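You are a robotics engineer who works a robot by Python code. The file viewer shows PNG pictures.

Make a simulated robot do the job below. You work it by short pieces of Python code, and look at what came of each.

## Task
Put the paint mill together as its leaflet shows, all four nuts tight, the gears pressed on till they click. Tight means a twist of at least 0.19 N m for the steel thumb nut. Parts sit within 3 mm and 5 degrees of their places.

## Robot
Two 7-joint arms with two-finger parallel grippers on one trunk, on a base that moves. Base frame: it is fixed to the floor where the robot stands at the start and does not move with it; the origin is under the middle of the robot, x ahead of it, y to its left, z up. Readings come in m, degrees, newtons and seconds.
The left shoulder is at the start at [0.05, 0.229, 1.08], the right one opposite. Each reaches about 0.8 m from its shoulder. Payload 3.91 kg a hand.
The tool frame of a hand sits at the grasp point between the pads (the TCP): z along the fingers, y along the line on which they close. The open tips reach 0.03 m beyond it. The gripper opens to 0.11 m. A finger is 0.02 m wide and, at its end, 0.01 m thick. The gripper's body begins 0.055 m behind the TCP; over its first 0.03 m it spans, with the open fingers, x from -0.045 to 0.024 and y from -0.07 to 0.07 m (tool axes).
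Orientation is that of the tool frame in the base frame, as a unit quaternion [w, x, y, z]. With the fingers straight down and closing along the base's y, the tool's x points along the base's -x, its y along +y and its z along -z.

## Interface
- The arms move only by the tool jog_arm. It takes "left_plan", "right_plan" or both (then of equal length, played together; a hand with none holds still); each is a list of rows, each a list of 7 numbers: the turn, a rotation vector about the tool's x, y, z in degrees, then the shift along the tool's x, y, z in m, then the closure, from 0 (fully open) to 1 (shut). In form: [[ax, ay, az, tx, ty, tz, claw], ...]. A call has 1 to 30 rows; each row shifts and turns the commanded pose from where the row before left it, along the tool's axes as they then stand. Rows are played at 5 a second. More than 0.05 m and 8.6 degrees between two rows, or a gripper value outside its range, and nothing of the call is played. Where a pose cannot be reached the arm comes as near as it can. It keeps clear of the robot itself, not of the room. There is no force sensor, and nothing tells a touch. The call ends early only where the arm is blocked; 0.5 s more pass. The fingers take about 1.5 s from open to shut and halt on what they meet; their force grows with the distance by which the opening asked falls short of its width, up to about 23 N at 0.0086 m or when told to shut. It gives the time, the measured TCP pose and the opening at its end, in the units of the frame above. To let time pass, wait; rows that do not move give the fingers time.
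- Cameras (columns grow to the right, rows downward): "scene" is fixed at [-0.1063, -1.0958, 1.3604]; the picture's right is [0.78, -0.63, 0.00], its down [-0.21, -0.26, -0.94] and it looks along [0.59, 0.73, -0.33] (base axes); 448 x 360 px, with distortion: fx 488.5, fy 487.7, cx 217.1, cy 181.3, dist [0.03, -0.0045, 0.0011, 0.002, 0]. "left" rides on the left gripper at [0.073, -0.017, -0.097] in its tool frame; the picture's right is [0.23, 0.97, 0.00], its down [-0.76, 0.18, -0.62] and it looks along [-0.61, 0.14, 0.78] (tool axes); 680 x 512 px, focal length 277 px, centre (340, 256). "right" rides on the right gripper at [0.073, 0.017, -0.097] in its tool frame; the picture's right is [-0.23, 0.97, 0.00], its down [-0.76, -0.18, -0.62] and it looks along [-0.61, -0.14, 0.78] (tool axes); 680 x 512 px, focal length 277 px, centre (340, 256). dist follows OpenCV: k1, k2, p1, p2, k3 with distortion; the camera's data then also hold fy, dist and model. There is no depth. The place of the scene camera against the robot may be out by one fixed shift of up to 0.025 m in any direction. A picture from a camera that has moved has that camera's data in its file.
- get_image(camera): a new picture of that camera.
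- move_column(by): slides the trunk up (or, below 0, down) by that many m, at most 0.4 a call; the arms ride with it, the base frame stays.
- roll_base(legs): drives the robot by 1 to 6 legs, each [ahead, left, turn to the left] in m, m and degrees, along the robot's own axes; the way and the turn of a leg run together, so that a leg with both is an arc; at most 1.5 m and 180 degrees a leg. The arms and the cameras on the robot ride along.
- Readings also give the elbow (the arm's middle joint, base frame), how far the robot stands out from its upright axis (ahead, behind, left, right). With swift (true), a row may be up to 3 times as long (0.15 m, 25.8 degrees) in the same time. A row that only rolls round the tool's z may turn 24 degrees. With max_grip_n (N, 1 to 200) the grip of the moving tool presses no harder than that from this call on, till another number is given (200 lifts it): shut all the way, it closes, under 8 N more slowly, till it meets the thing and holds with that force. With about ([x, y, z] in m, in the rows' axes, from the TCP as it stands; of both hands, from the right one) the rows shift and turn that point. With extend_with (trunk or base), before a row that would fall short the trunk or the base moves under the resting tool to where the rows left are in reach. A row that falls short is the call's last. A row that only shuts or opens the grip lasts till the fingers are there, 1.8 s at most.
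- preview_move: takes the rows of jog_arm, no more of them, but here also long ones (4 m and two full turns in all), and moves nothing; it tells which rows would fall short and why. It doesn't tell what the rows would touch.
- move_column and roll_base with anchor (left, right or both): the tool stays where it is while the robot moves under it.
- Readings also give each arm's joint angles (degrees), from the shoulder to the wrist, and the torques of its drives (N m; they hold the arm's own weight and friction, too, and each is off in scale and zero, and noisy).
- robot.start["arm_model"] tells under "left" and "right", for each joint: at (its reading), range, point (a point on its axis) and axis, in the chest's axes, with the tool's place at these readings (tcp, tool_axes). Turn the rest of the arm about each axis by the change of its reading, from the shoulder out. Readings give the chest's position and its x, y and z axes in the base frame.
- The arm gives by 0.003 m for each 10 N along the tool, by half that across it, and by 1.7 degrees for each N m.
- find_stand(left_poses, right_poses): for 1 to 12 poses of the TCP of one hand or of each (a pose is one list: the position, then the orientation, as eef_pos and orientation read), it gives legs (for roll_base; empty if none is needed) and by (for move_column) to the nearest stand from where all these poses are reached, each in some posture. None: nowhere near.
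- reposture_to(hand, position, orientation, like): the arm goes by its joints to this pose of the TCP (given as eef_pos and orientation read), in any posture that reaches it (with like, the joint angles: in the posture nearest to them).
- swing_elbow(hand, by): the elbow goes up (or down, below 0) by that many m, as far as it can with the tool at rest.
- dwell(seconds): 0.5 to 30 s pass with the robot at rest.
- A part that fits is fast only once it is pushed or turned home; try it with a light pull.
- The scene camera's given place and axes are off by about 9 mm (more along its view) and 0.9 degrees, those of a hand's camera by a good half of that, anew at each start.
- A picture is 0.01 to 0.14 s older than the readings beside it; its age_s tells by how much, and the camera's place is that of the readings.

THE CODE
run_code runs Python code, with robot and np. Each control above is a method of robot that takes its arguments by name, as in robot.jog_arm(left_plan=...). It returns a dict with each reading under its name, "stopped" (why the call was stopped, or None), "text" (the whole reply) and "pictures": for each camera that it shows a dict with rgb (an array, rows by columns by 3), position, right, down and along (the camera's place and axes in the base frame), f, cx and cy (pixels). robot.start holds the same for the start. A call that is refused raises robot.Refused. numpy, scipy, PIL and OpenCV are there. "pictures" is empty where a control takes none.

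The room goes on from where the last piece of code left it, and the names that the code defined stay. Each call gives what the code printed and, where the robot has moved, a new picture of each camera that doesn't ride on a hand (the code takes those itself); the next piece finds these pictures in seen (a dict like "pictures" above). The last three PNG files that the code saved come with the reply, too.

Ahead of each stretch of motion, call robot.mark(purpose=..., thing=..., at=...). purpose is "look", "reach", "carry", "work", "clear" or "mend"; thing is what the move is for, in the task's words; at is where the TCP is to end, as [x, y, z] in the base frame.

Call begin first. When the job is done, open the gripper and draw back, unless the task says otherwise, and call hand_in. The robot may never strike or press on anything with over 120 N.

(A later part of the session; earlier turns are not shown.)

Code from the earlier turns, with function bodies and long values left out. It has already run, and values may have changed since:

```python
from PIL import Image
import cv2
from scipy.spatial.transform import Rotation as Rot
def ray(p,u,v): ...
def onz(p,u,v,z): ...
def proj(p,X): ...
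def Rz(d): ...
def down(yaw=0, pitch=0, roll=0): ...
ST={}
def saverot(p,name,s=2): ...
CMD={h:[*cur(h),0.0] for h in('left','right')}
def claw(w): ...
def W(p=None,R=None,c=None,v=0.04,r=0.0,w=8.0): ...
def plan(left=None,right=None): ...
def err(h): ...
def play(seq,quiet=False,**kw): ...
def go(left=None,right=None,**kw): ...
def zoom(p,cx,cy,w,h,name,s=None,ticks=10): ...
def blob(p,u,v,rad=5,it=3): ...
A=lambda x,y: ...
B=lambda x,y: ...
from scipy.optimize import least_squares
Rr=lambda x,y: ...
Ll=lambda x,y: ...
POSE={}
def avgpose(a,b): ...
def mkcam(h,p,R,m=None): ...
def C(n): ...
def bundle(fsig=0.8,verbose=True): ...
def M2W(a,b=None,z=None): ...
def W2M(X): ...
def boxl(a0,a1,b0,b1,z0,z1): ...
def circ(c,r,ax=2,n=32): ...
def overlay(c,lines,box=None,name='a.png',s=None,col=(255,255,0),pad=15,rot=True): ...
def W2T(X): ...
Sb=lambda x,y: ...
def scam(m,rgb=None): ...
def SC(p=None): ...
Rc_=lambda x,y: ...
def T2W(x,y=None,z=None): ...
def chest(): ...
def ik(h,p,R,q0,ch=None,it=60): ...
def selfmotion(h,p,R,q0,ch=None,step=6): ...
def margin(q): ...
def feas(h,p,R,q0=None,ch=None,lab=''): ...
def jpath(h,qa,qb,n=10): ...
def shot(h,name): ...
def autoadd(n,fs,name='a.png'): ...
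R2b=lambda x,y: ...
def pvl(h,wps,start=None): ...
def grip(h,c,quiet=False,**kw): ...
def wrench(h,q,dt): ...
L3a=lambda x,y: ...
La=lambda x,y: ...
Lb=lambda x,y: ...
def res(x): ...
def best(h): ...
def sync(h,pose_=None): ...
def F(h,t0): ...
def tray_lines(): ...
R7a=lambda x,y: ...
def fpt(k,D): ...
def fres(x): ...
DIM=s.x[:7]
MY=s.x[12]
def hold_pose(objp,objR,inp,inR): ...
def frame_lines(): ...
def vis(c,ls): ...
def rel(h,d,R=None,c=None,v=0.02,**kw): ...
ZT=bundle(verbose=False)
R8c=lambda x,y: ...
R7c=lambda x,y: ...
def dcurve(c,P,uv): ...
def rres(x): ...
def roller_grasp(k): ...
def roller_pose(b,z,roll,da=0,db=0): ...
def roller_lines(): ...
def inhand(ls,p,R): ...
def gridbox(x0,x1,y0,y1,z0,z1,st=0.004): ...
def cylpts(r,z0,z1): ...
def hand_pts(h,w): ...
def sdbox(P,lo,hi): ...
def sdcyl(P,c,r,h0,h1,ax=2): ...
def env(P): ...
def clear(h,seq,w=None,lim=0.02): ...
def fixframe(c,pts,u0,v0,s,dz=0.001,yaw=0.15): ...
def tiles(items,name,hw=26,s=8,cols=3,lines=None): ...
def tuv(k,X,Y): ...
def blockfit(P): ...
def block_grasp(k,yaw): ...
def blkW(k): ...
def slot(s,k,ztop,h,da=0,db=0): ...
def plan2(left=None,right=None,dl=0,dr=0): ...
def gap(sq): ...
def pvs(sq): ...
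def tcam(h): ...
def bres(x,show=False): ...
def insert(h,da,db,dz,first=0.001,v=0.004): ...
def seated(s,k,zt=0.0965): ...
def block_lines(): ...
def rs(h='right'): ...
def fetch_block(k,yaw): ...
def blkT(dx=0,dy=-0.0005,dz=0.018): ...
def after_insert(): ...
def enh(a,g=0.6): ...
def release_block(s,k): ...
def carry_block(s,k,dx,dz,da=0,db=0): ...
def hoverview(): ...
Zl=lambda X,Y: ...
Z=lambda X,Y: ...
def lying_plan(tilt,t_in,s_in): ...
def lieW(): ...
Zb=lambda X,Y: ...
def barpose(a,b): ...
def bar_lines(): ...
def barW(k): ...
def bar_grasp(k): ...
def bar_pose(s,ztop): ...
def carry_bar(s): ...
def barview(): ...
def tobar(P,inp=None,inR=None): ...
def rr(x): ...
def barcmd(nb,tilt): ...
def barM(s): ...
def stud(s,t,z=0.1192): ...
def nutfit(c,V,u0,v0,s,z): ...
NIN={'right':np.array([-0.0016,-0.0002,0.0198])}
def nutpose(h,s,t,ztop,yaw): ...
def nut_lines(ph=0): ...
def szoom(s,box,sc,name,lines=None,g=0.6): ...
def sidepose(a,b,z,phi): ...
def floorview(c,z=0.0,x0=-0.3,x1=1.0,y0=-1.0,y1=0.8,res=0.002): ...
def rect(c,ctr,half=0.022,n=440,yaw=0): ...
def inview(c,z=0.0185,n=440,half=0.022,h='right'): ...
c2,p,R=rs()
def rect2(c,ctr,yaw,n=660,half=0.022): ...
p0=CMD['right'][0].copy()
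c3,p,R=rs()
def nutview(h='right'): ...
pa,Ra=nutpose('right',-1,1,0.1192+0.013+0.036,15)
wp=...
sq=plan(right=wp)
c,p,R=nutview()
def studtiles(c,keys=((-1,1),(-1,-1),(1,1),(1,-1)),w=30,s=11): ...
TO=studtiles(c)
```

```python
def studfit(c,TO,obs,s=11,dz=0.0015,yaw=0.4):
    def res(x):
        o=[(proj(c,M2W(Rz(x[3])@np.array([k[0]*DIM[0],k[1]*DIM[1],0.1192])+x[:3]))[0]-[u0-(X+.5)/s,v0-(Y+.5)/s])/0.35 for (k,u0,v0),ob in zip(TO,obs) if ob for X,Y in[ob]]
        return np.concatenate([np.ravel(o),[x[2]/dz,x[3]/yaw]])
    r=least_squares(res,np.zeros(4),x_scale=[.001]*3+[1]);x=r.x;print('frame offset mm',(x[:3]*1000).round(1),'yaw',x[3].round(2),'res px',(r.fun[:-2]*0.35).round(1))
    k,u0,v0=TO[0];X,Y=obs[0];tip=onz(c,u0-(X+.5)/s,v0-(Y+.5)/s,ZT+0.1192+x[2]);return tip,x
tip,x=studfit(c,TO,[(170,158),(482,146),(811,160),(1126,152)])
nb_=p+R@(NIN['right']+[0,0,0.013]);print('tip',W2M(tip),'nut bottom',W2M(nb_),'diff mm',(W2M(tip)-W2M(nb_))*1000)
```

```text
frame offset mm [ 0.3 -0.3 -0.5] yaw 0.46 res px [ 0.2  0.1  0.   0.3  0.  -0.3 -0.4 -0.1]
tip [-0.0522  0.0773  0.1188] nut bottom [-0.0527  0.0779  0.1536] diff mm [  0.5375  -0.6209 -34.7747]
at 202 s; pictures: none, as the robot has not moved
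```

```python
def track(cA,cB,pts,hw=7,sr=5,thr=0.75,show=False):
    "pts: world points as picture A sees them (with normals); returns (X,uv in B)"
    gA=cv2.cvtColor(cA['rgb'],cv2.COLOR_RGB2GRAY).astype(np.float32);gB=cv2.cvtColor(cB['rgb'],cv2.COLOR_RGB2GRAY).astype(np.float32)
    out=[];up=3
    for X,n in pts:
        u=proj(cB,X)[0];ua=proj(cA,X)[0]
        if not(hw+sr<u[0]<680-hw-sr and hw+sr<u[1]<512-hw-sr and hw<ua[0]<680-hw and hw<ua[1]<512-hw): continue
        t=np.arange(-hw*up,hw*up+1)/up;U,V=np.meshgrid(u[0]+t,u[1]+t)
        D=((U-cB['cx'])/cB['f'])[...,None]*np.array(cB['right'])+((V-cB['cy'])/cB.get('fy',cB['f']))[...,None]*np.array(cB['down'])+np.array(cB['along'])
        o=np.array(cB['position']);Q=o+D*(((X-o)@n)/(D@n))[...,None]
        m=proj(cA,Q.reshape(-1,3));m=m-m[len(m)//2]+ua;m=m.reshape(*U.shape,2).astype(np.float32)
        T_=cv2.remap(gA,m[...,0],m[...,1],cv2.INTER_CUBIC)
        t=np.arange(-(hw+sr)*up,(hw+sr)*up+1)/up;U,V=np.meshgrid(u[0]+t,u[1]+t);S_=cv2.remap(gB,U.astype(np.float32),V.astype(np.float32),cv2.INTER_CUBIC)
        M=cv2.matchTemplate(S_,T_,cv2.TM_CCOEFF_NORMED);j,i=np.unravel_index(M.argmax(),M.shape)
        if M.max()>thr and 0<i<M.shape[1]-1 and 0<j<M.shape[0]-1:
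            di=0.5*(M[j,i-1]-M[j,i+1])/(M[j,i-1]-2*M[j,i]+M[j,i+1]);dj=0.5*(M[j-1,i]-M[j+1,i])/(M[j-1,i]-2*M[j,i]+M[j+1,i])
            out.append((X,u+(np.array([i+di,j+dj])-sr*up)/up,M.max()))
    return out
def millpts(x):
    A_,Bs=DIM[:2];L=[];Z_=np.array([0,0,1.]);Fa=Rz(MY)@[1,0,0]
    for s in(-1,1):
        for t in(-1,1):
            L+=[([s*A_,t*0.0211,0.1188],Z_),([s*A_,t*Bs,0.1192],Z_),([s*A_-0.008,t*0.089,0.1068],Z_),([s*A_+0.008,t*0.089,0.1068],Z_),([s*A_-0.008,t*0.089,0.0855],Z_),([-0.061,t*0.1,0.014],Z_)]
        for k in(-1,0,1):
            for t in(-1,1): L.append(([s*A_-0.011,k*DIM[6]+t*0.012,0.0965],Z_))
    for k in(-1,0,1): L.append(([-0.080,k*DIM[6],0.069],Z_))
    return [(M2W(Rz(x[3])@np.array(P)+x[:3]),n) for P,n in L]
def relfix(cA,cB,x,at,rs_=0.2):
    "shift of the scene (as A sees it) in B's coordinates, at the point at"
    m=track(cA,cB,millpts(x));X=np.array([a[0] for a in m]);U=np.array([a[1] for a in m]);o=np.array(cB['position'])
    def mv(y,X): return (X-at)@Rot.from_rotvec(np.radians(y[3:])).as_matrix().T+at+y[:3]
    r=least_squares(lambda y:np.concatenate([((proj(cB,mv(y,X))-U)/0.4).ravel(),y[:3]/0.003,y[3:]/rs_]),np.zeros(6),x_scale=[.001]*3+[1]*3,loss='soft_l1')
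    e=np.linalg.norm((r.fun[:-6]*0.4).reshape(-1,2),axis=1);print(len(m),'pts, shift mm',(r.x[:3]@Rz(MY)*1000).round(1),'rot',r.x[3:].round(2),'res',e.round(1));return at+r.x[:3]
cH=c;xH=x;tipH=tip
d=W2M(tip)-W2M(nb_)
tq0=np.array(ST['right_joint torques'])
go(right=[W(CMD['right'][0]+Rz(MY)@[d[0],d[1],-0.034],v=0.009)])
c,p,R=rs();tip=relfix(cH,c,xH,tipH);nb_=p+R@(NIN['right']+[0,0,0.013]);print(c['name'],'diff mm',(W2M(tip)-W2M(nb_))*1000,F('right',tq0))
Image.fromarray(enh(zoom(c,335,200,120,110,None,9),0.7)).save('b.png')
```

```text
right t 203.3 n 5 pos [0.6486, -0.0178, 0.949] err mm [0.4 0.2 3.1] deg [-0.1 -0.  -0.2] w 0.0241 q [92.9, 2.5, -82.3, 90.6, -87.1, 97.8, -95.9] tq [13.57, 0.05, 6.37, -0.26, -0.11, -0.11, 0.0]
26 pts, shift mm [ 0.   1.3 -0.1] rot [-0.08  0.   -0.03] res [0.1 0.3 0.1 0.2 0.2 0.2 1.2 0.1 0.5 0.1 0.3 0.3 0.3 0.3 0.1 0.  0.1 0.2 0.1 0.1 0.  0.2 0.1 0.3 0.1 0.2]
R80 diff mm [-0.6406  0.9125 -2.9152] (array([-0.2315,  2.3378,  0.417 ]), array([-0.4523, -0.0315, -0.0016]))
None raw u = 394.5 - X/9 ; v = 254.5 - Y/9
at 203 s; pictures: scene, b.png
```

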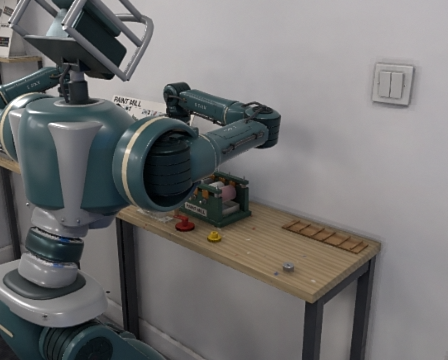

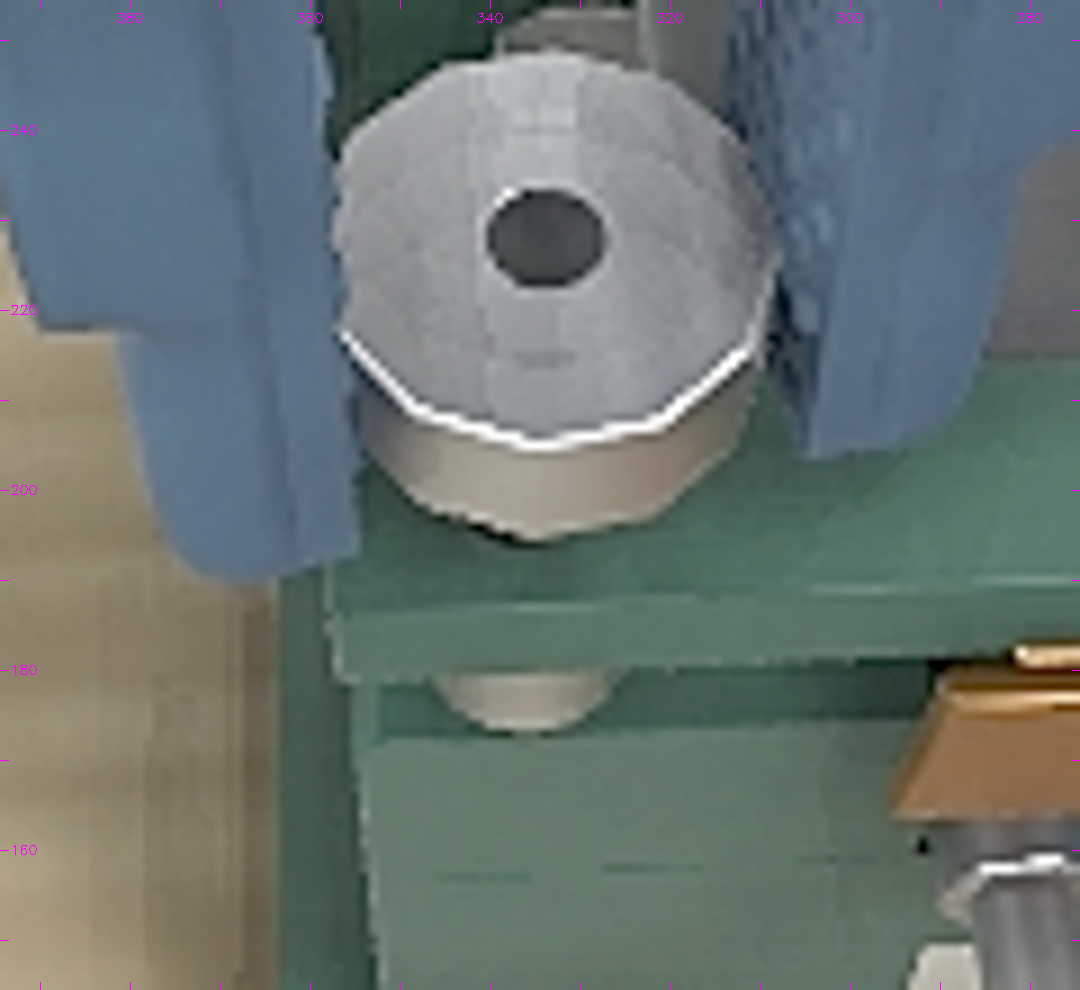

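```python
def nutstate(h='right',save=True,z=None):
    c,p,R=rs(h);tip=relfix(cH,c,xH,tipH);nb_=p+R@(NIN[h]+[0,0,0.013]);d=W2M(tip)-W2M(nb_)
    print(c['name'],'tip - nut bottom mm',(d*1000).round(1),'tip in tool',(R.T@(tip-p)*1000).round(1),'F',(F(h,tq0)[0]@Rz(MY)).round(1),'w',ST[h+'_gripper_width'],'tq7',ST[h+'_joint torques'][6])
    if save: Image.fromarray(np.hstack([inview(c,NIN[h][2],660,h=h),np.array(Image.fromarray(enh(zoom(c,335 if h=='right' else 345,205,110,110,None,6),0.7)))])).save('b.png')
    return c,p,R,tip,d
insert('right',-0.0007,0.001,0.008,v=0.002)
c,p,R,tip,d=nutstate()
```

```text
right t 204.7 n 5 pos [0.6486, -0.0166, 0.9421] err mm [1.2 0.5 4.2] deg [-0.1 -0.1 -0.2] w 0.0235 q [92.3, 2.4, -82.9, 90.9, -87.7, 97.2, -95.7] tq [13.62, -0.13, 6.46, -0.16, -0.09, -0.21, -0.05]
force (mill axes) [-0.1  0.4  0.1] [ 0.02 -0.    0.05]
25 pts, shift mm [0.9 1.7 0.8] rot [-0.15  0.06 -0.05] res [0.3 0.4 0.2 0.2 0.3 0.5 0.2 0.6 0.5 0.1 0.4 0.1 0.2 0.  7.5 0.2 0.3 0.2 0.3 0.3 0.1 0.7 0.1 0.1 0.3]
R81 tip - nut bottom mm [ 0.6 -0.2  4.7] tip in tool [-0.5 -0.1 25.1] F [-0.2  2.7  0.5] w 0.0235 tq7 -0.05
None raw u = 389.5 - X/6 ; v = 259.5 - Y/6
at 205 s; pictures: scene, b.png
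```

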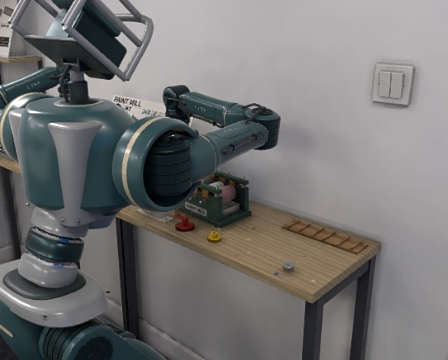

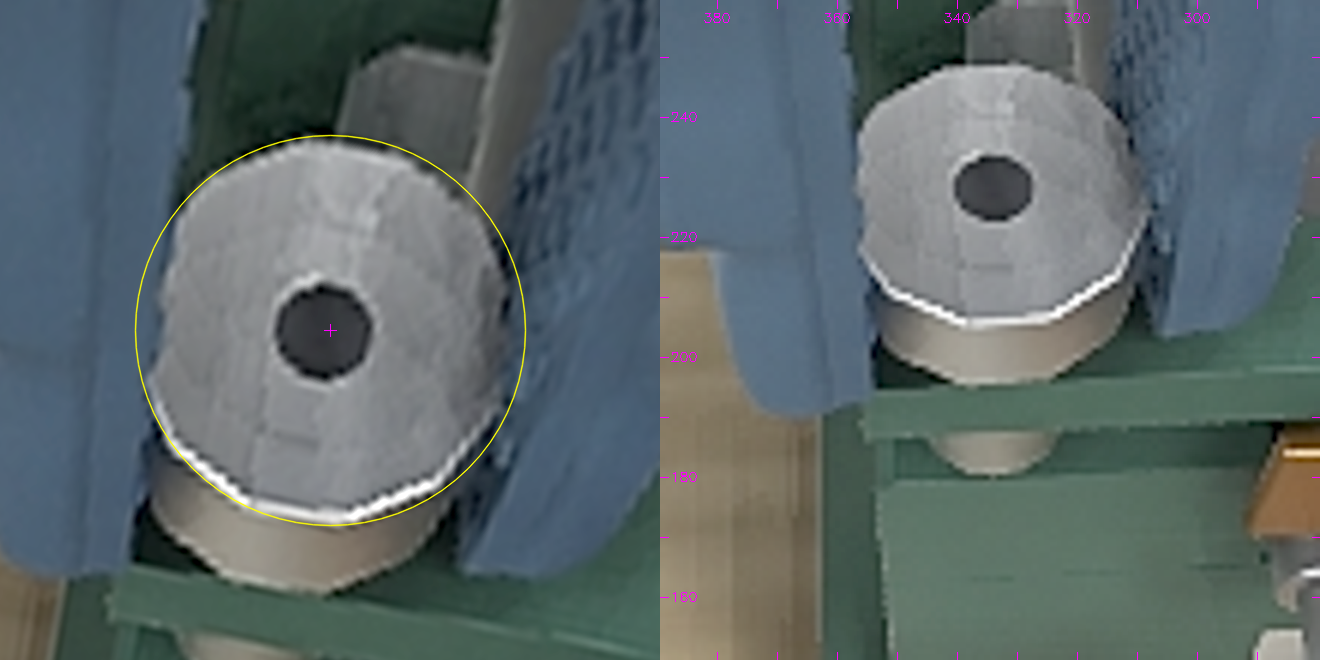

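```python
robot.mark(purpose='work',thing='steel thumb nut',at=(CMD['right'][0]+[0,0,-0.005]).tolist())
insert('right',0.0002,0.0,0.005,v=0.002)
c,p,R,tip,d=nutstate()
```

```text
right t 205.6 n 4 pos [0.6469, -0.0174, 0.9404] err mm [-0.7 -0.3  7.5] deg [-0.2 -0.1 -0.2] w 0.0235 q [92.2, 2.4, -83.0, 90.8, -87.8, 97.2, -95.8] tq [10.29, 0.27, 4.08, -0.13, -0.54, -0.89, -0.11]
force (mill axes) [  1.5   1.1 -10. ] [ 0.48 -0.06  0.06]
23 pts, shift mm [0.  1.  0.7] rot [-0.1   0.01 -0.02] res [0.3 0.3 0.1 0.1 0.2 0.4 0.3 0.3 0.6 0.6 0.6 0.2 0.3 0.2 0.  0.2 0.3 0.2 0.4 0.3 0.8 0.2 0.3]
R82 tip - nut bottom mm [0.5 0.2 5.6] tip in tool [-0.6  0.3 24.2] F [ 1.3  3.9 -9.5] w 0.0235 tq7 -0.11
None raw u = 389.5 - X/6 ; v = 259.5 - Y/6
at 206 s; pictures: scene, b.png
```

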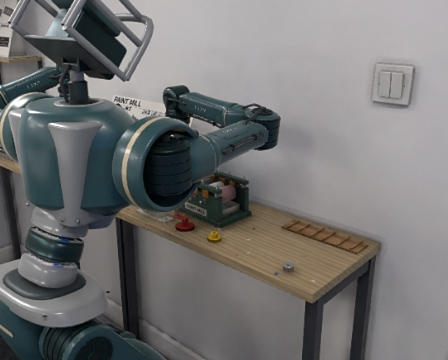

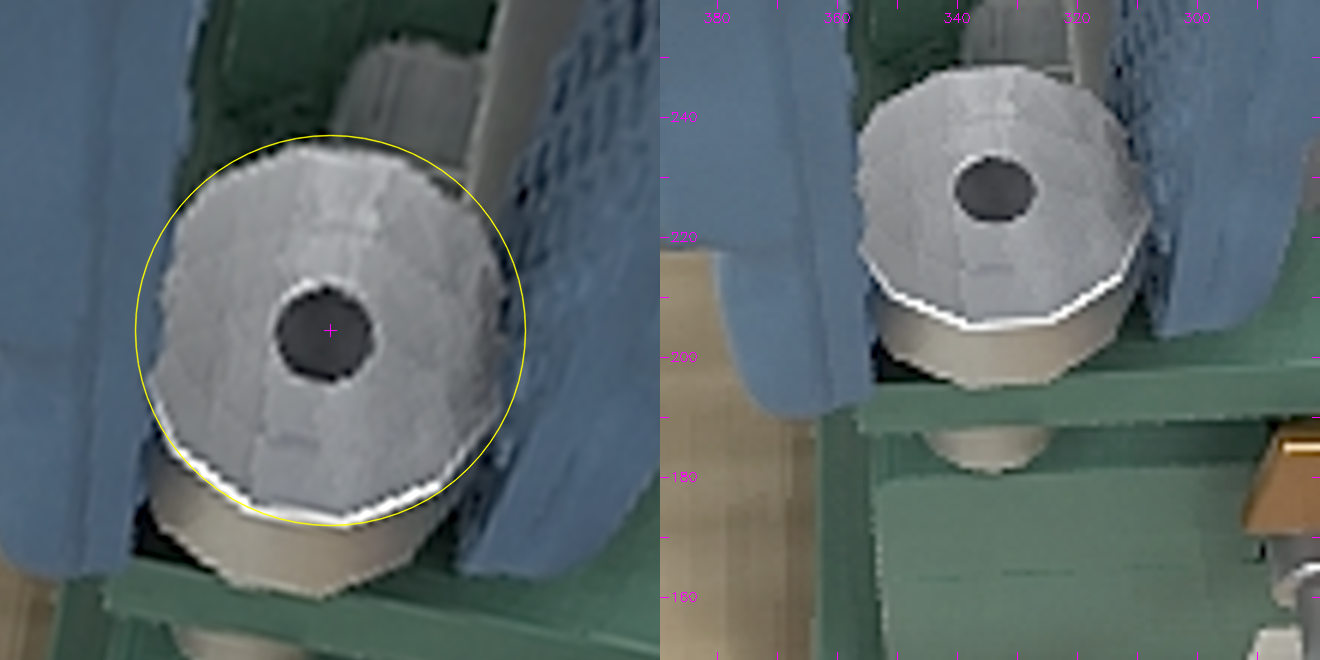

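```python
def rollseq(st,deg,step=23.5,c=None,ease=True):
    n=max(1,int(np.ceil(abs(deg)/step+(1 if ease and abs(deg)>step else 0))))
    w=np.ones(n)
    if ease and n>2: w[0]=w[-1]=0.5
    a=np.cumsum(w)/w.sum()*deg
    return [(st[0].copy(),st[1]@Rz(x),st[2] if c is None else c) for x in a]
def yawof(R): return np.degrees(np.arctan2(-R[1,0],-R[0,0]))
full=rollseq(CMD['right'],240);clear('right',full,0.036,lim=0.04);pvs({'right':full})
play({'right':rollseq(CMD['right'],120)})
c,p,R,tip,d=nutstate();saverot(c,'c.png')
```

```text
right 12 {'finger/frame': (0.0205, 0), 'finger/stud': (0.0138, 10), 'finger/roller': (0.0187, 8), 'finger/bar': (-0.001, 0), 'finger/blocks': (0.0095, 0), 'cam/leaflet': (0.038, 6)}
every row is in reach
right t 207.4 n 7 pos [0.6462, -0.0187, 0.9388] err mm [-1.4 -1.6  5.9] deg [ 0.3 -0.2  0.3] w 0.0236 q [93.4, 2.8, -84.6, 91.1, -86.7, 95.4, 23.8] tq [11.06, 0.34, 4.91, -0.7, -0.35, -0.76, -0.02]
Traceback (most recent call last):
  File "code142", line 2, in nutstate
    c,p,R=rs(h);tip=relfix(cH,c,xH,tipH);nb_=p+R@(NIN[h]+[0,0,0.013]);d=W2M(tip)-W2M(nb_)
                    ~~~~~~^^^^^^^^^^^^^^
  File "code141", line 32, in relfix
    r=least_squares(lambda y:np.concatenate([((proj(cB,mv(y,X))-U)/0.4).ravel(),y[:3]/0.003,y[3:]/rs_]),np.zeros(6),x_scale=[.001]*3+[1]*3,loss='soft_l1')
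  File "code141", line 32, in <lambda>
    r=least_squares(lambda y:np.concatenate([((proj(cB,mv(y,X))-U)/0.4).ravel(),y[:3]/0.003,y[3:]/rs_]),np.zeros(6),x_scale=[.001]*3+[1]*3,loss='soft_l1')
                                                       ~~^^^^^
  File "code141", line 31, in mv
    def mv(y,X): return (X-at)@Rot.from_rotvec(np.radians(y[3:])).as_matrix().T+at+y[:3]
                         ~^~~
ValueError: operands could not be broadcast together with shapes (0,) (3,)
at 207 s; pictures: scene
```

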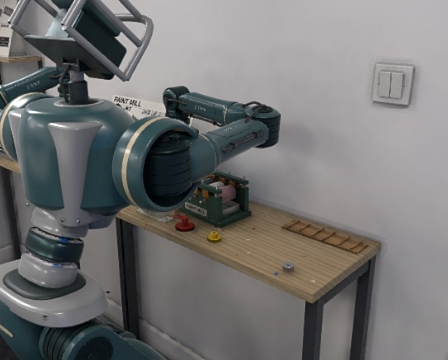

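```python
c=C('R83');p,R=POSE['R83'];print(F('right',tq0))
saverot(c,'c.png');Image.fromarray(inview(c,NIN['right'][2],660)).save('b.png')
overlay(c,vis(c,[M2W(l) for l in frame_lines()]+barM(-1)+barM(1)),(260,130,560,340),'a.png',4)
```

```text
(array([ 1.7069,  4.3157, -6.5517]), array([-0.1555,  0.1918,  0.0168]))
a.png raw u = 559.5 - X/4 ; v = 339.5 - Y/4
at 207 s; pictures: c.png, b.png, a.png
```

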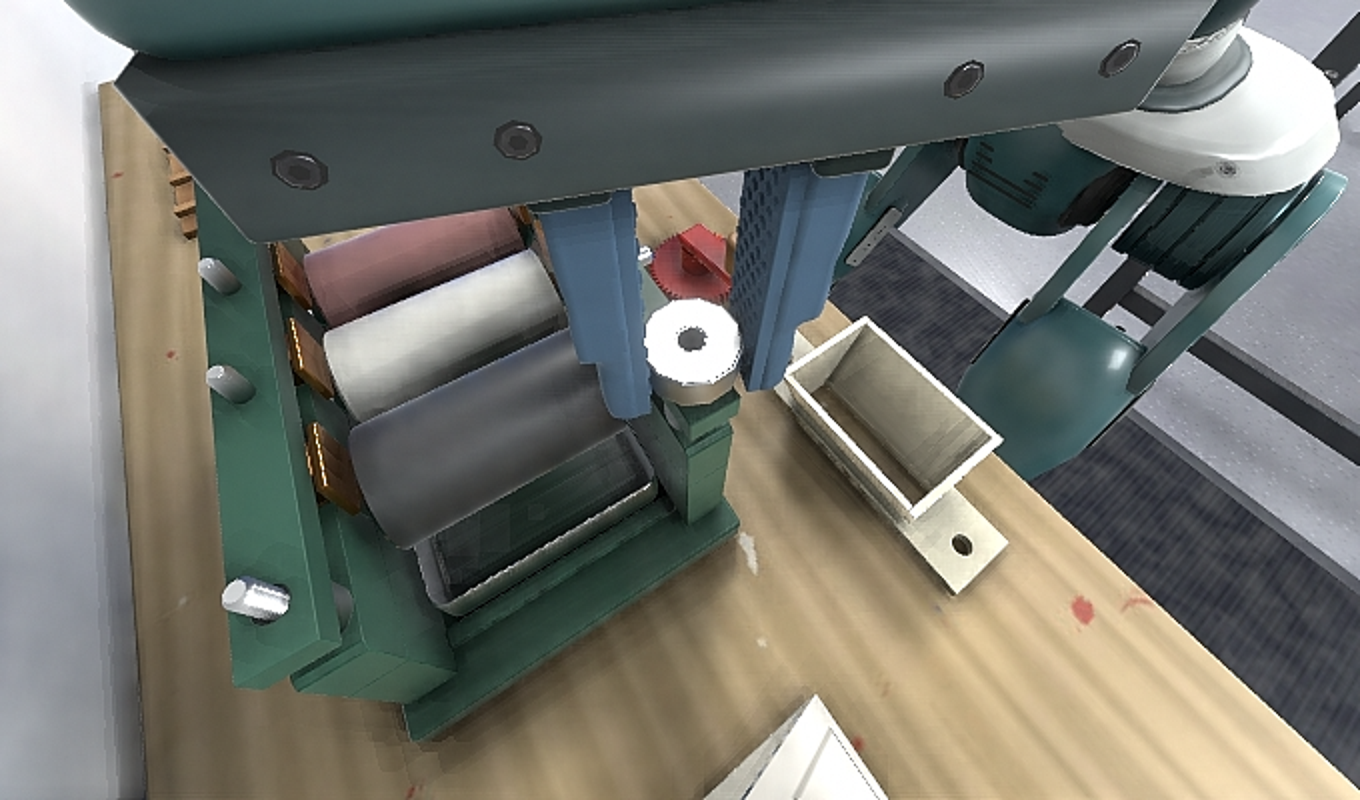

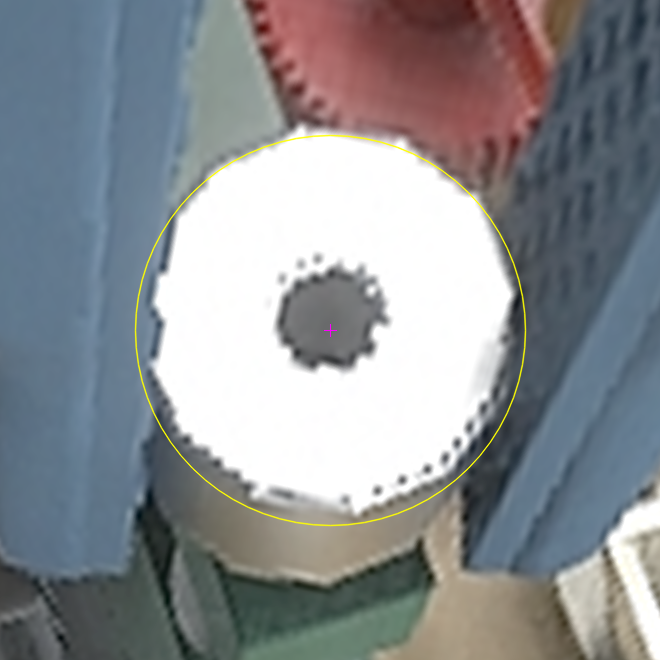

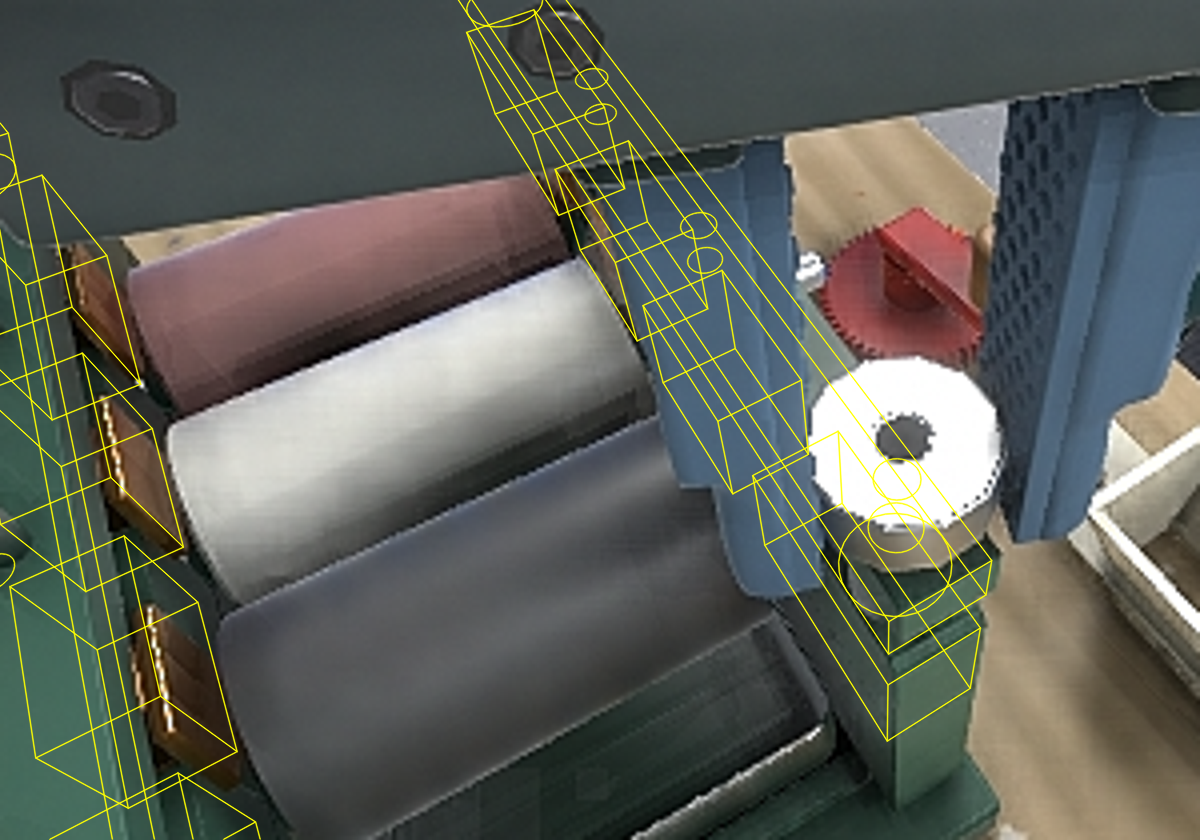

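```python
play({'right':rollseq(CMD['right'],120)})
print(F('right',tq0))
c,p,R=rs();print(c['name'],W2M(p));saverot(c,'c.png');Image.fromarray(inview(c,NIN['right'][2],660)).save('b.png')
```

```text
right t 209.1 n 7 pos [0.6463, -0.0188, 0.9384] err mm [-1.3 -1.7  5.5] deg [-0.  -0.1  0.1] w 0.0235 q [95.6, 2.8, -87.0, 90.9, -84.4, 93.2, 143.7] tq [11.98, 0.11, 4.61, -0.84, -0.4, -0.79, -0.02]
(array([ 2.0189,  5.1082, -6.1322]), array([-0.2978,  0.1619,  0.0162]))
R84 [-0.0536  0.0768  0.1411]
at 209 s; pictures: scene, c.png, b.png
```

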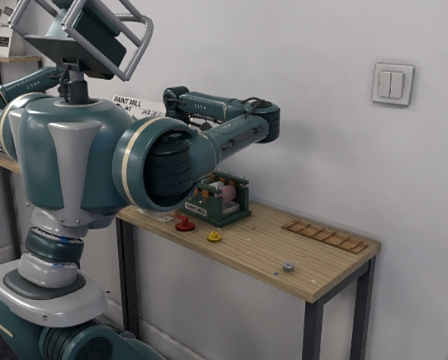

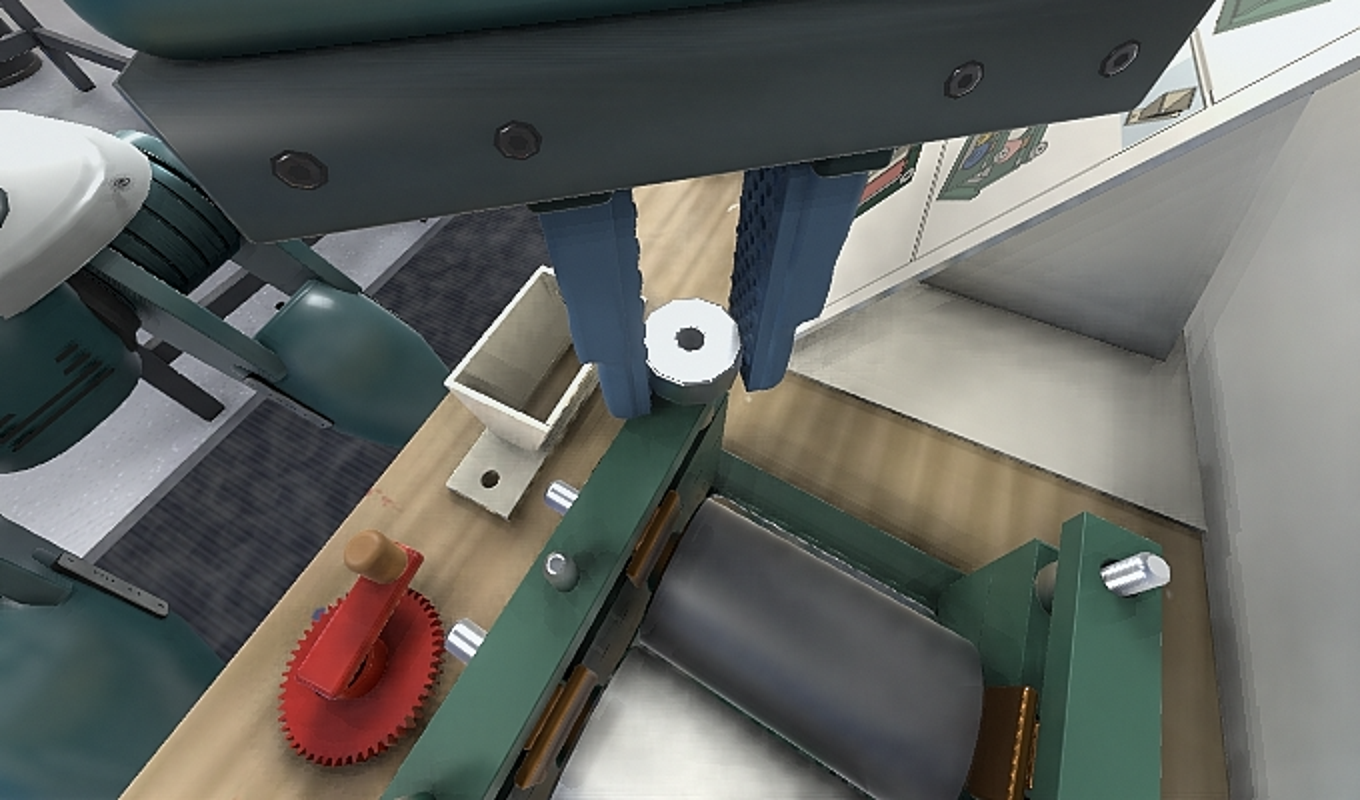

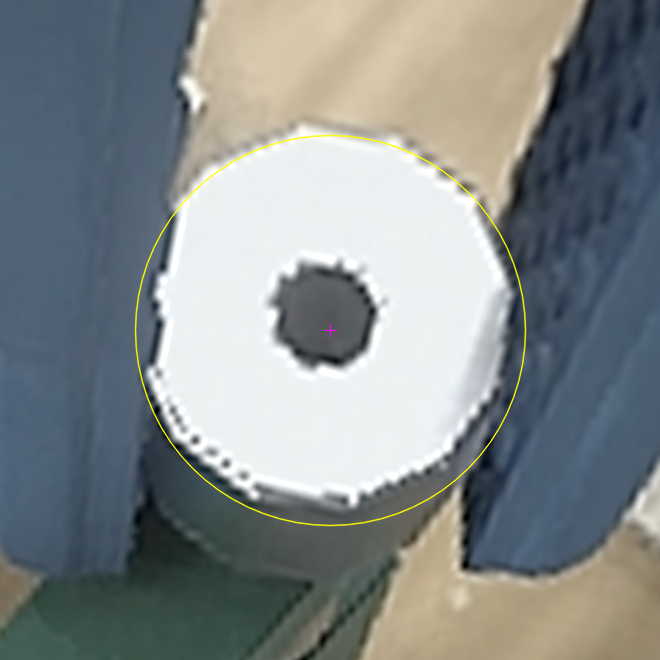

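```python
rel('right',Rz(MY)@[-0.0003,-0.0003,0.008],v=0.003)
print(F('right',tq0))
c,p,R=rs();print(c['name'],W2M(p));Image.fromarray(np.hstack([inview(C('R84'),NIN['right'][2],660),inview(c,NIN['right'][2],660)])).save('b.png')
```

```text
right t 210.0 n 4 pos [0.6463, -0.0187, 0.9393] err mm [-1.  -1.3 -1.6] deg [-0.2  0.1 -0. ] w 0.0239 q [95.8, 2.8, -87.0, 90.8, -84.1, 93.4, 143.8] tq [17.1, 1.03, 9.61, -1.1, -0.49, -0.43, -0.04]
(array([1.9443, 3.2589, 9.846 ]), array([-0.2654,  0.0366,  0.0382]))
R85 [-0.0527  0.0773  0.1422]
at 210 s; pictures: scene, b.png
```

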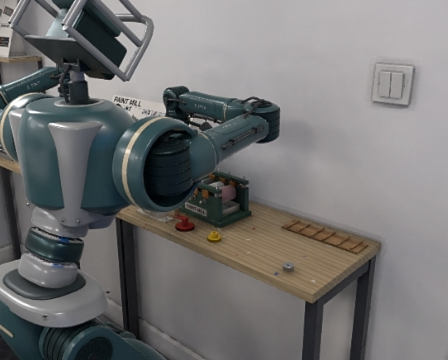

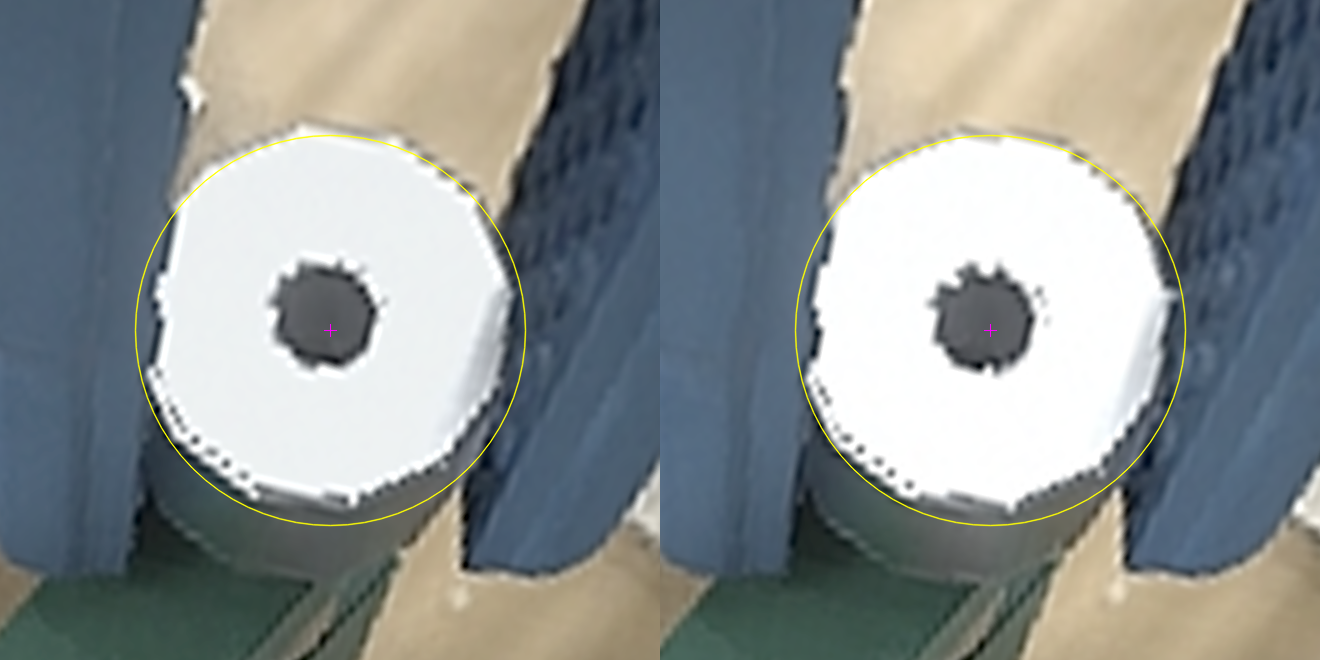

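```python
st=CMD['right'];op=claw(0.035)
sq=[(st[0],st[1],op)]+rollseq([st[0],st[1],op],-240)
play({'right':sq})
def nutheight(h='right',guess=0.126,save=True):
    c,p,R=rs(h);tip=relfix(cH,c,xH,tipH)
    # bore centre: dark blob near the stud's axis
    u=proj(c,[tip[0],tip[1],ZT+guess])[0];ub=blob(c,u[0],u[1],rad=10,it=4)
    o,d_=ray(c,*ub);t_=((tip[:2]-o[:2])@d_[:2])/(d_[:2]@d_[:2]);X=o+d_*t_
    print(c['name'],'nut top over stud tip mm %.2f'%((X[2]-tip[2])*1000),'side',(np.linalg.norm(X[:2]-tip[:2])*1000).round(2),'tip in tool',(R.T@(tip-p)*1000).round(1))
    if save:
        a=enh(zoom(c,335 if h=='right' else 345,215,100,90,None,10),0.7);Image.fromarray(a).save('b.png')
    return c,p,R,tip,X
tqF=np.array(ST['right_joint torques'])
c,p,R,tip,X=nutheight()
c82=C('R82');t82=relfix(cH,c82,xH,tipH);ub=blob(c82,333.8,228,rad=10,it=4);o,d_=ray(c82,*ub);t_=((t82[:2]-o[:2])@d_[:2])/(d_[:2]@d_[:2]);print('before',(o+d_*t_-t82)*1000)
```

```text
right t 213.3 n 13 pos [0.646, -0.018, 0.9451] err mm [-1.3 -0.6  4.2] deg [ 0.3 -0.2 -0.1] w 0.0346 q [92.4, 2.6, -82.6, 91.0, -87.7, 97.3, -95.9] tq [12.88, 0.8, 6.24, 0.29, -0.05, -0.13, 0.01]
24 pts, shift mm [-0.9  0.7  1.2] rot [-0.03  0.07 -0.04] res [0.5 0.2 0.1 0.1 0.2 0.4 0.4 0.3 0.5 0.6 0.2 0.4 0.2 4.2 0.1 0.1 0.2 0.4 0.4 0.2 0.9 0.1 0.2 0.2]
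R86 nut top over stud tip mm 5.31 side 0.16 tip in tool [-0.3 -0.1 27.4]
None raw u = 384.5 - X/10 ; v = 259.5 - Y/10
23 pts, shift mm [0.  1.  0.7] rot [-0.1   0.01 -0.02] res [0.3 0.3 0.1 0.1 0.2 0.4 0.3 0.3 0.6 0.6 0.6 0.2 0.3 0.2 0.  0.2 0.3 0.2 0.4 0.3 0.8 0.2 0.3]
before [-0.0012 -0.0937  5.9937]
at 213 s; pictures: scene, b.png
```

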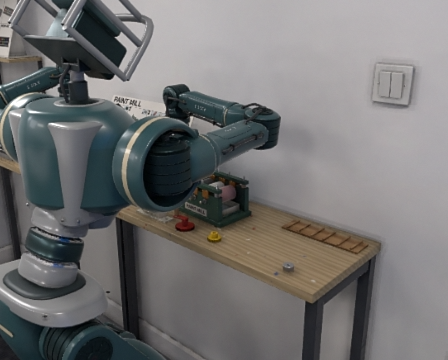

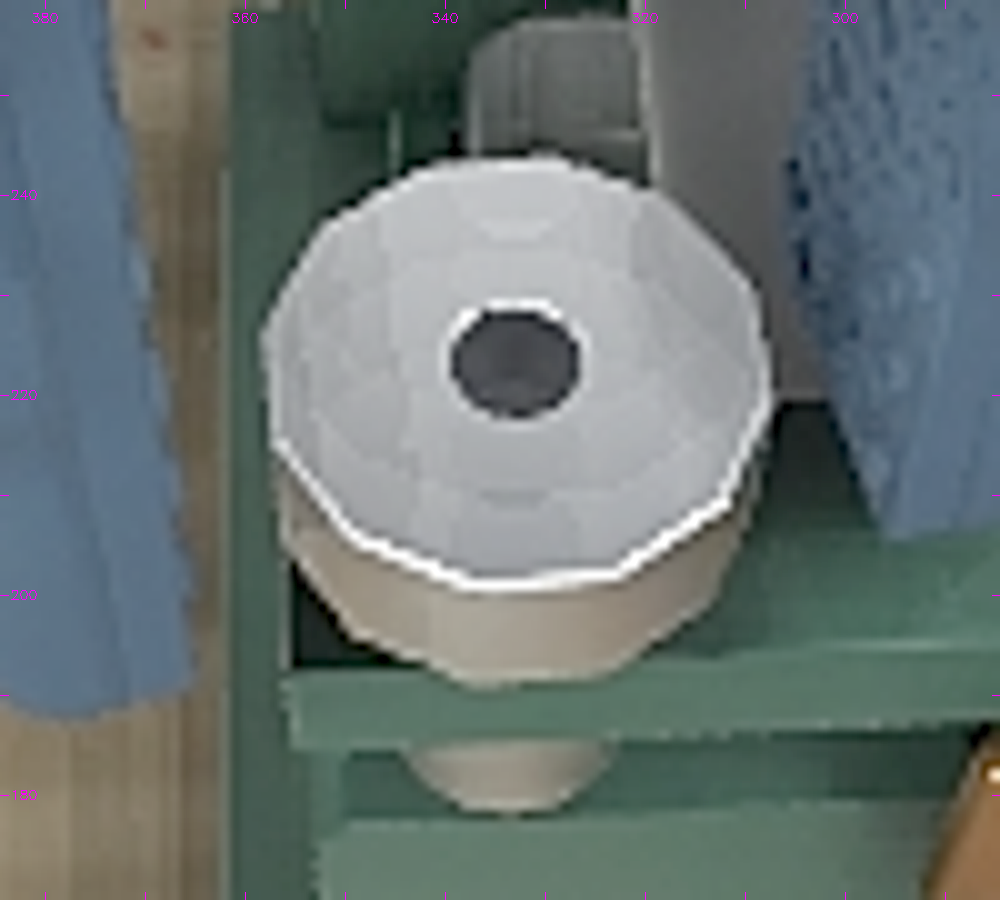

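```python
TURN={}
def stroke(h,key,deg=240,back=True,grip_first=True,dz=None):
    p0,R0_,c0=CMD[h]
    sq=([(p0,R0_,1.0)] if grip_first else [])+rollseq([p0,R0_,1.0],deg)
    r=play({h:sq},quiet=True);TURN[key]=TURN.get(key,0)+deg
    f=F(h,tqF)[0]@Rz(MY);t7=ST[h+'_joint torques'][6];print(key,'turned',TURN[key],'tq7',t7,'w',ST[h+'_gripper_width'],'F',f.round(1),'err',err(h)[0].round(1),err(h)[1].round(1))
    return t7
def swingback(h,deg=240,dz=0.0,dxy=(0,0)):
    p0,R0_,c0=CMD[h];op=claw(0.035)
    sq=[(p0,R0_,op)]+rollseq([p0,R0_,op],-deg)
    p1=p0+[dxy[0],dxy[1],-dz]
    if dz or any(dxy): 
        # the last (short) row also carries the small shift
        k=rollseq([p0,R0_,op],-(deg-6));sq=[(p0,R0_,op)]+k+[(p1,R0_@Rz(-deg),op)]
    play({h:sq},quiet=True)
TURN['FL']=240
robot.mark(purpose='work',thing='steel thumb nut',at=(CMD['right'][0]+[0,0,-0.004]).tolist())
rel('right',[0,0,-0.0015],v=0.003,quiet=True)
for i in range(4):
    t7=stroke('right','FL')
    if abs(t7)>0.18: break
    swingback('right',240,0.0007)
c,p,R,tip,X=nutheight(guess=0.122)
```

```text
FL turned 480 tq7 0.02 w 0.0236 F [ 1.7  5.9 -0. ] err [ 0.4 -1.3  2.2] [-0.3 -0.1 -0.4]
FL turned 720 tq7 -0.02 w 0.0237 F [1.1 1.  3.3] err [-1.  -0.4  2.1] [ 0.1 -0.4 -0. ]
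FL turned 960 tq7 0.01 w 0.0234 F [0.7 4.9 0.5] err [ 0.7 -0.2  4. ] [-0.1 -0.1 -0.1]
FL turned 1200 tq7 -0.02 w 0.0236 F [1.3 4.4 0.7] err [ 1.5 -0.9  1.9] [-0.  -0.1 -0.5]
23 pts, shift mm [0.2 0.8 1. ] rot [-0.05 -0.01 -0.09] res [0.2 0.3 0.2 0.1 0.3 0.2 0.6 0.3 0.4 0.6 0.6 0.2 0.7 0.5 0.2 0.  0.3 0.2 0.3 0.5 0.6 0.2 0.3]
R87 nut top over stud tip mm 3.32 side 0.19 tip in tool [ 0.1 -0.3 22.5]
None raw u = 384.5 - X/10 ; v = 259.5 - Y/10
at 242 s; pictures: scene, b.png
```

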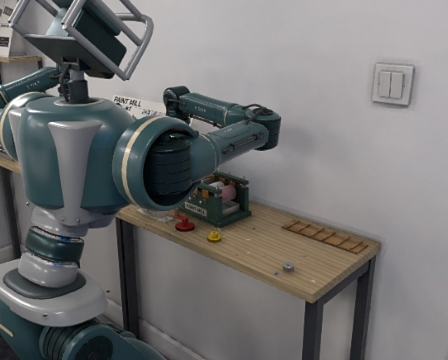

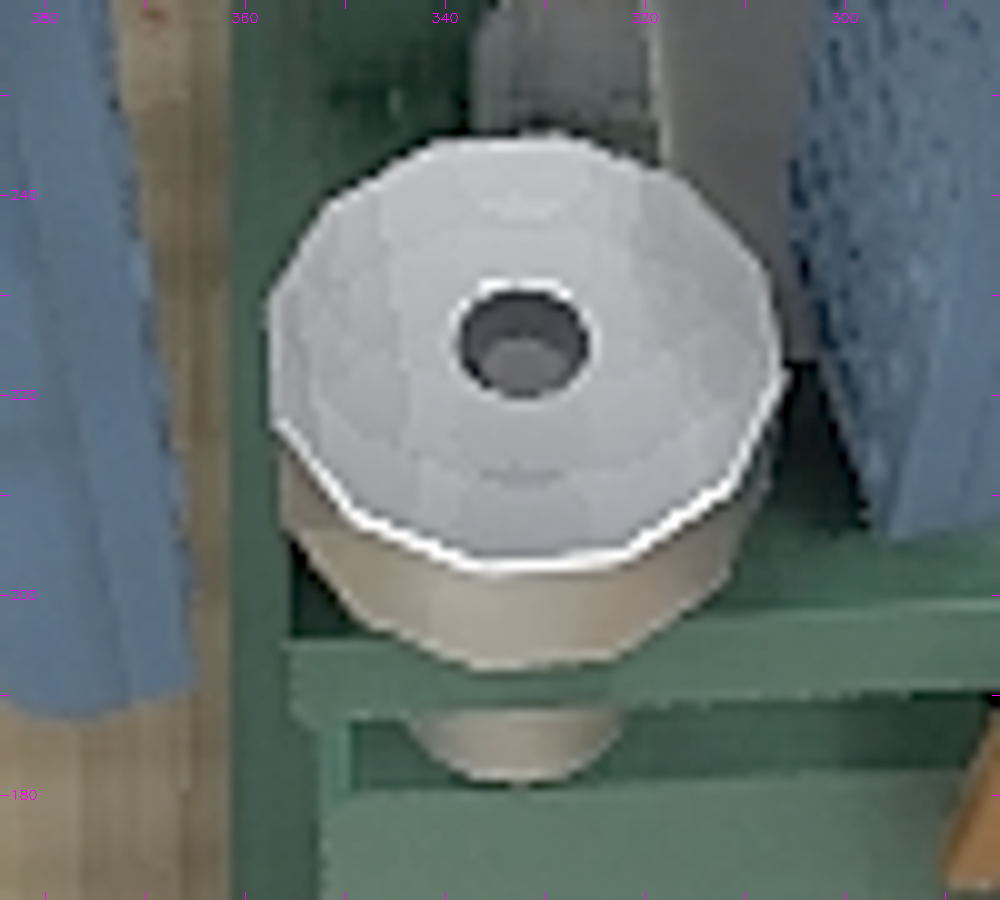

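```python
seated_=False
for i in range(6):
    if i<2:
        t7=stroke('right','FL')
    else:
        t7=stroke('right','FL',120)
        if abs(t7)>0.13: seated_=True;break
        t7=stroke('right','FL',120,grip_first=False)
    if abs(t7)>0.13: seated_=True;break
    swingback('right',240,0.0004)
print(seated_,yawof(CMD['right'][1]))
if not seated_: c,p,R,tip,X=nutheight(guess=0.119)
else:
    c,p,R=rs();print(c['name']);Image.fromarray(inview(c,0.020,660)).save('b.png');saverot(c,'c.png')
```

```text
FL turned 1440 tq7 -0.01 w 0.0238 F [4.1 4.7 4.4] err [-0.5 -1.6  1.8] [-0.1 -0.2 -0.4]
FL turned 1680 tq7 -0.2 w 0.0242 F [3.2 3.7 0.3] err [-0.2  0.   1.6] [-0.1 -0.1 -0.5]
True 135.00000000000006
R88
at 253 s; pictures: scene, b.png, c.png
```

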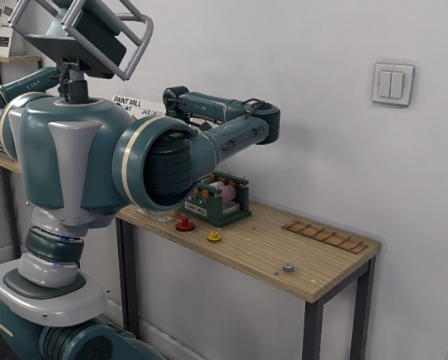

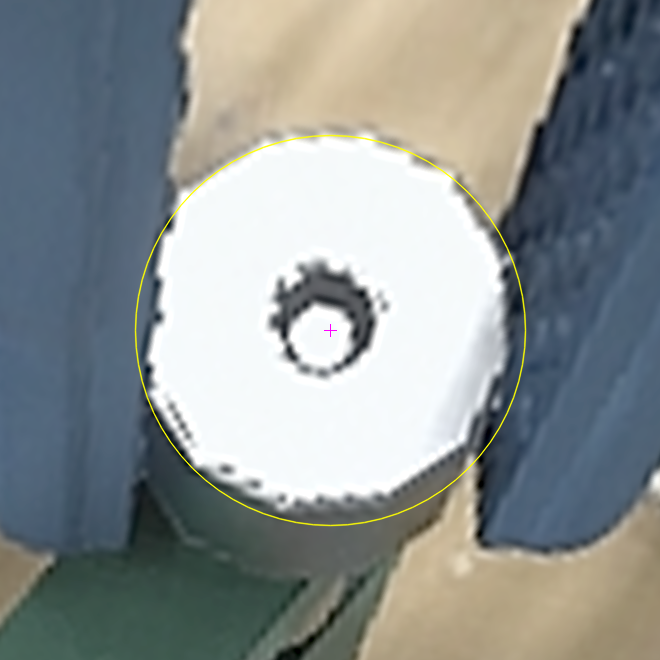

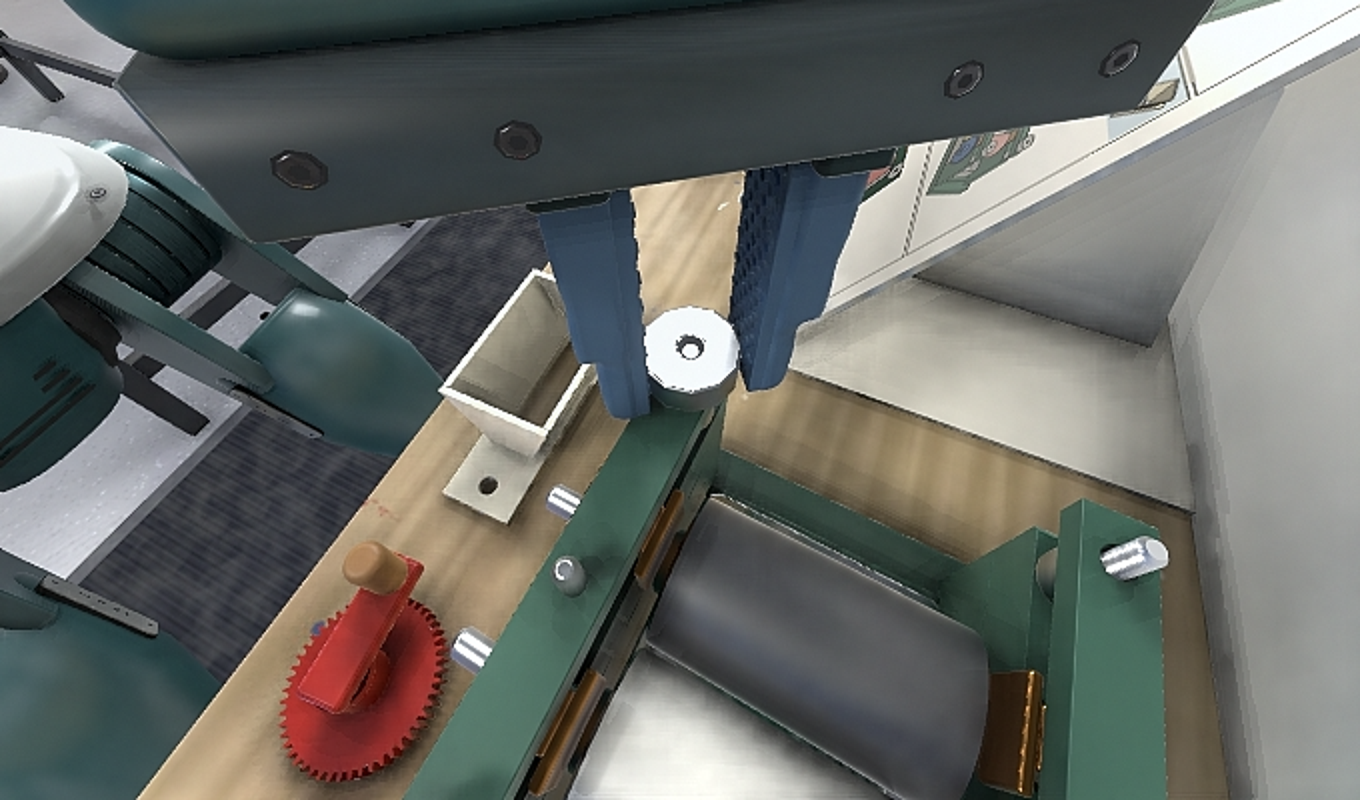

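```python
def tighten(h,deg=9,step=2.0,first=False):
    p0,R0_,c0=CMD[h];sq=([(p0,R0_,1.0)]*2 if first else [])+rollseq([p0,R0_,1.0],deg,step)
    r=play({h:sq},quiet=True,max_grip_n=200);t7=ST[h+'_joint torques'][6]
    print('tq7',t7,'w',ST[h+'_gripper_width'],'q7',ST[h+'_joint angles'][6],'err',err(h)[1].round(1));return t7
t7=tighten('right',9,first=True)
c2,p,R=rs();Image.fromarray(np.hstack([inview(c,0.020,660),inview(c2,0.020,660)])).save('b.png')
```

```text
tq7 0.27 w 0.0235 q7 152.3 err [-0.1 -0.2  0.6]
at 254 s; pictures: scene, b.png
```

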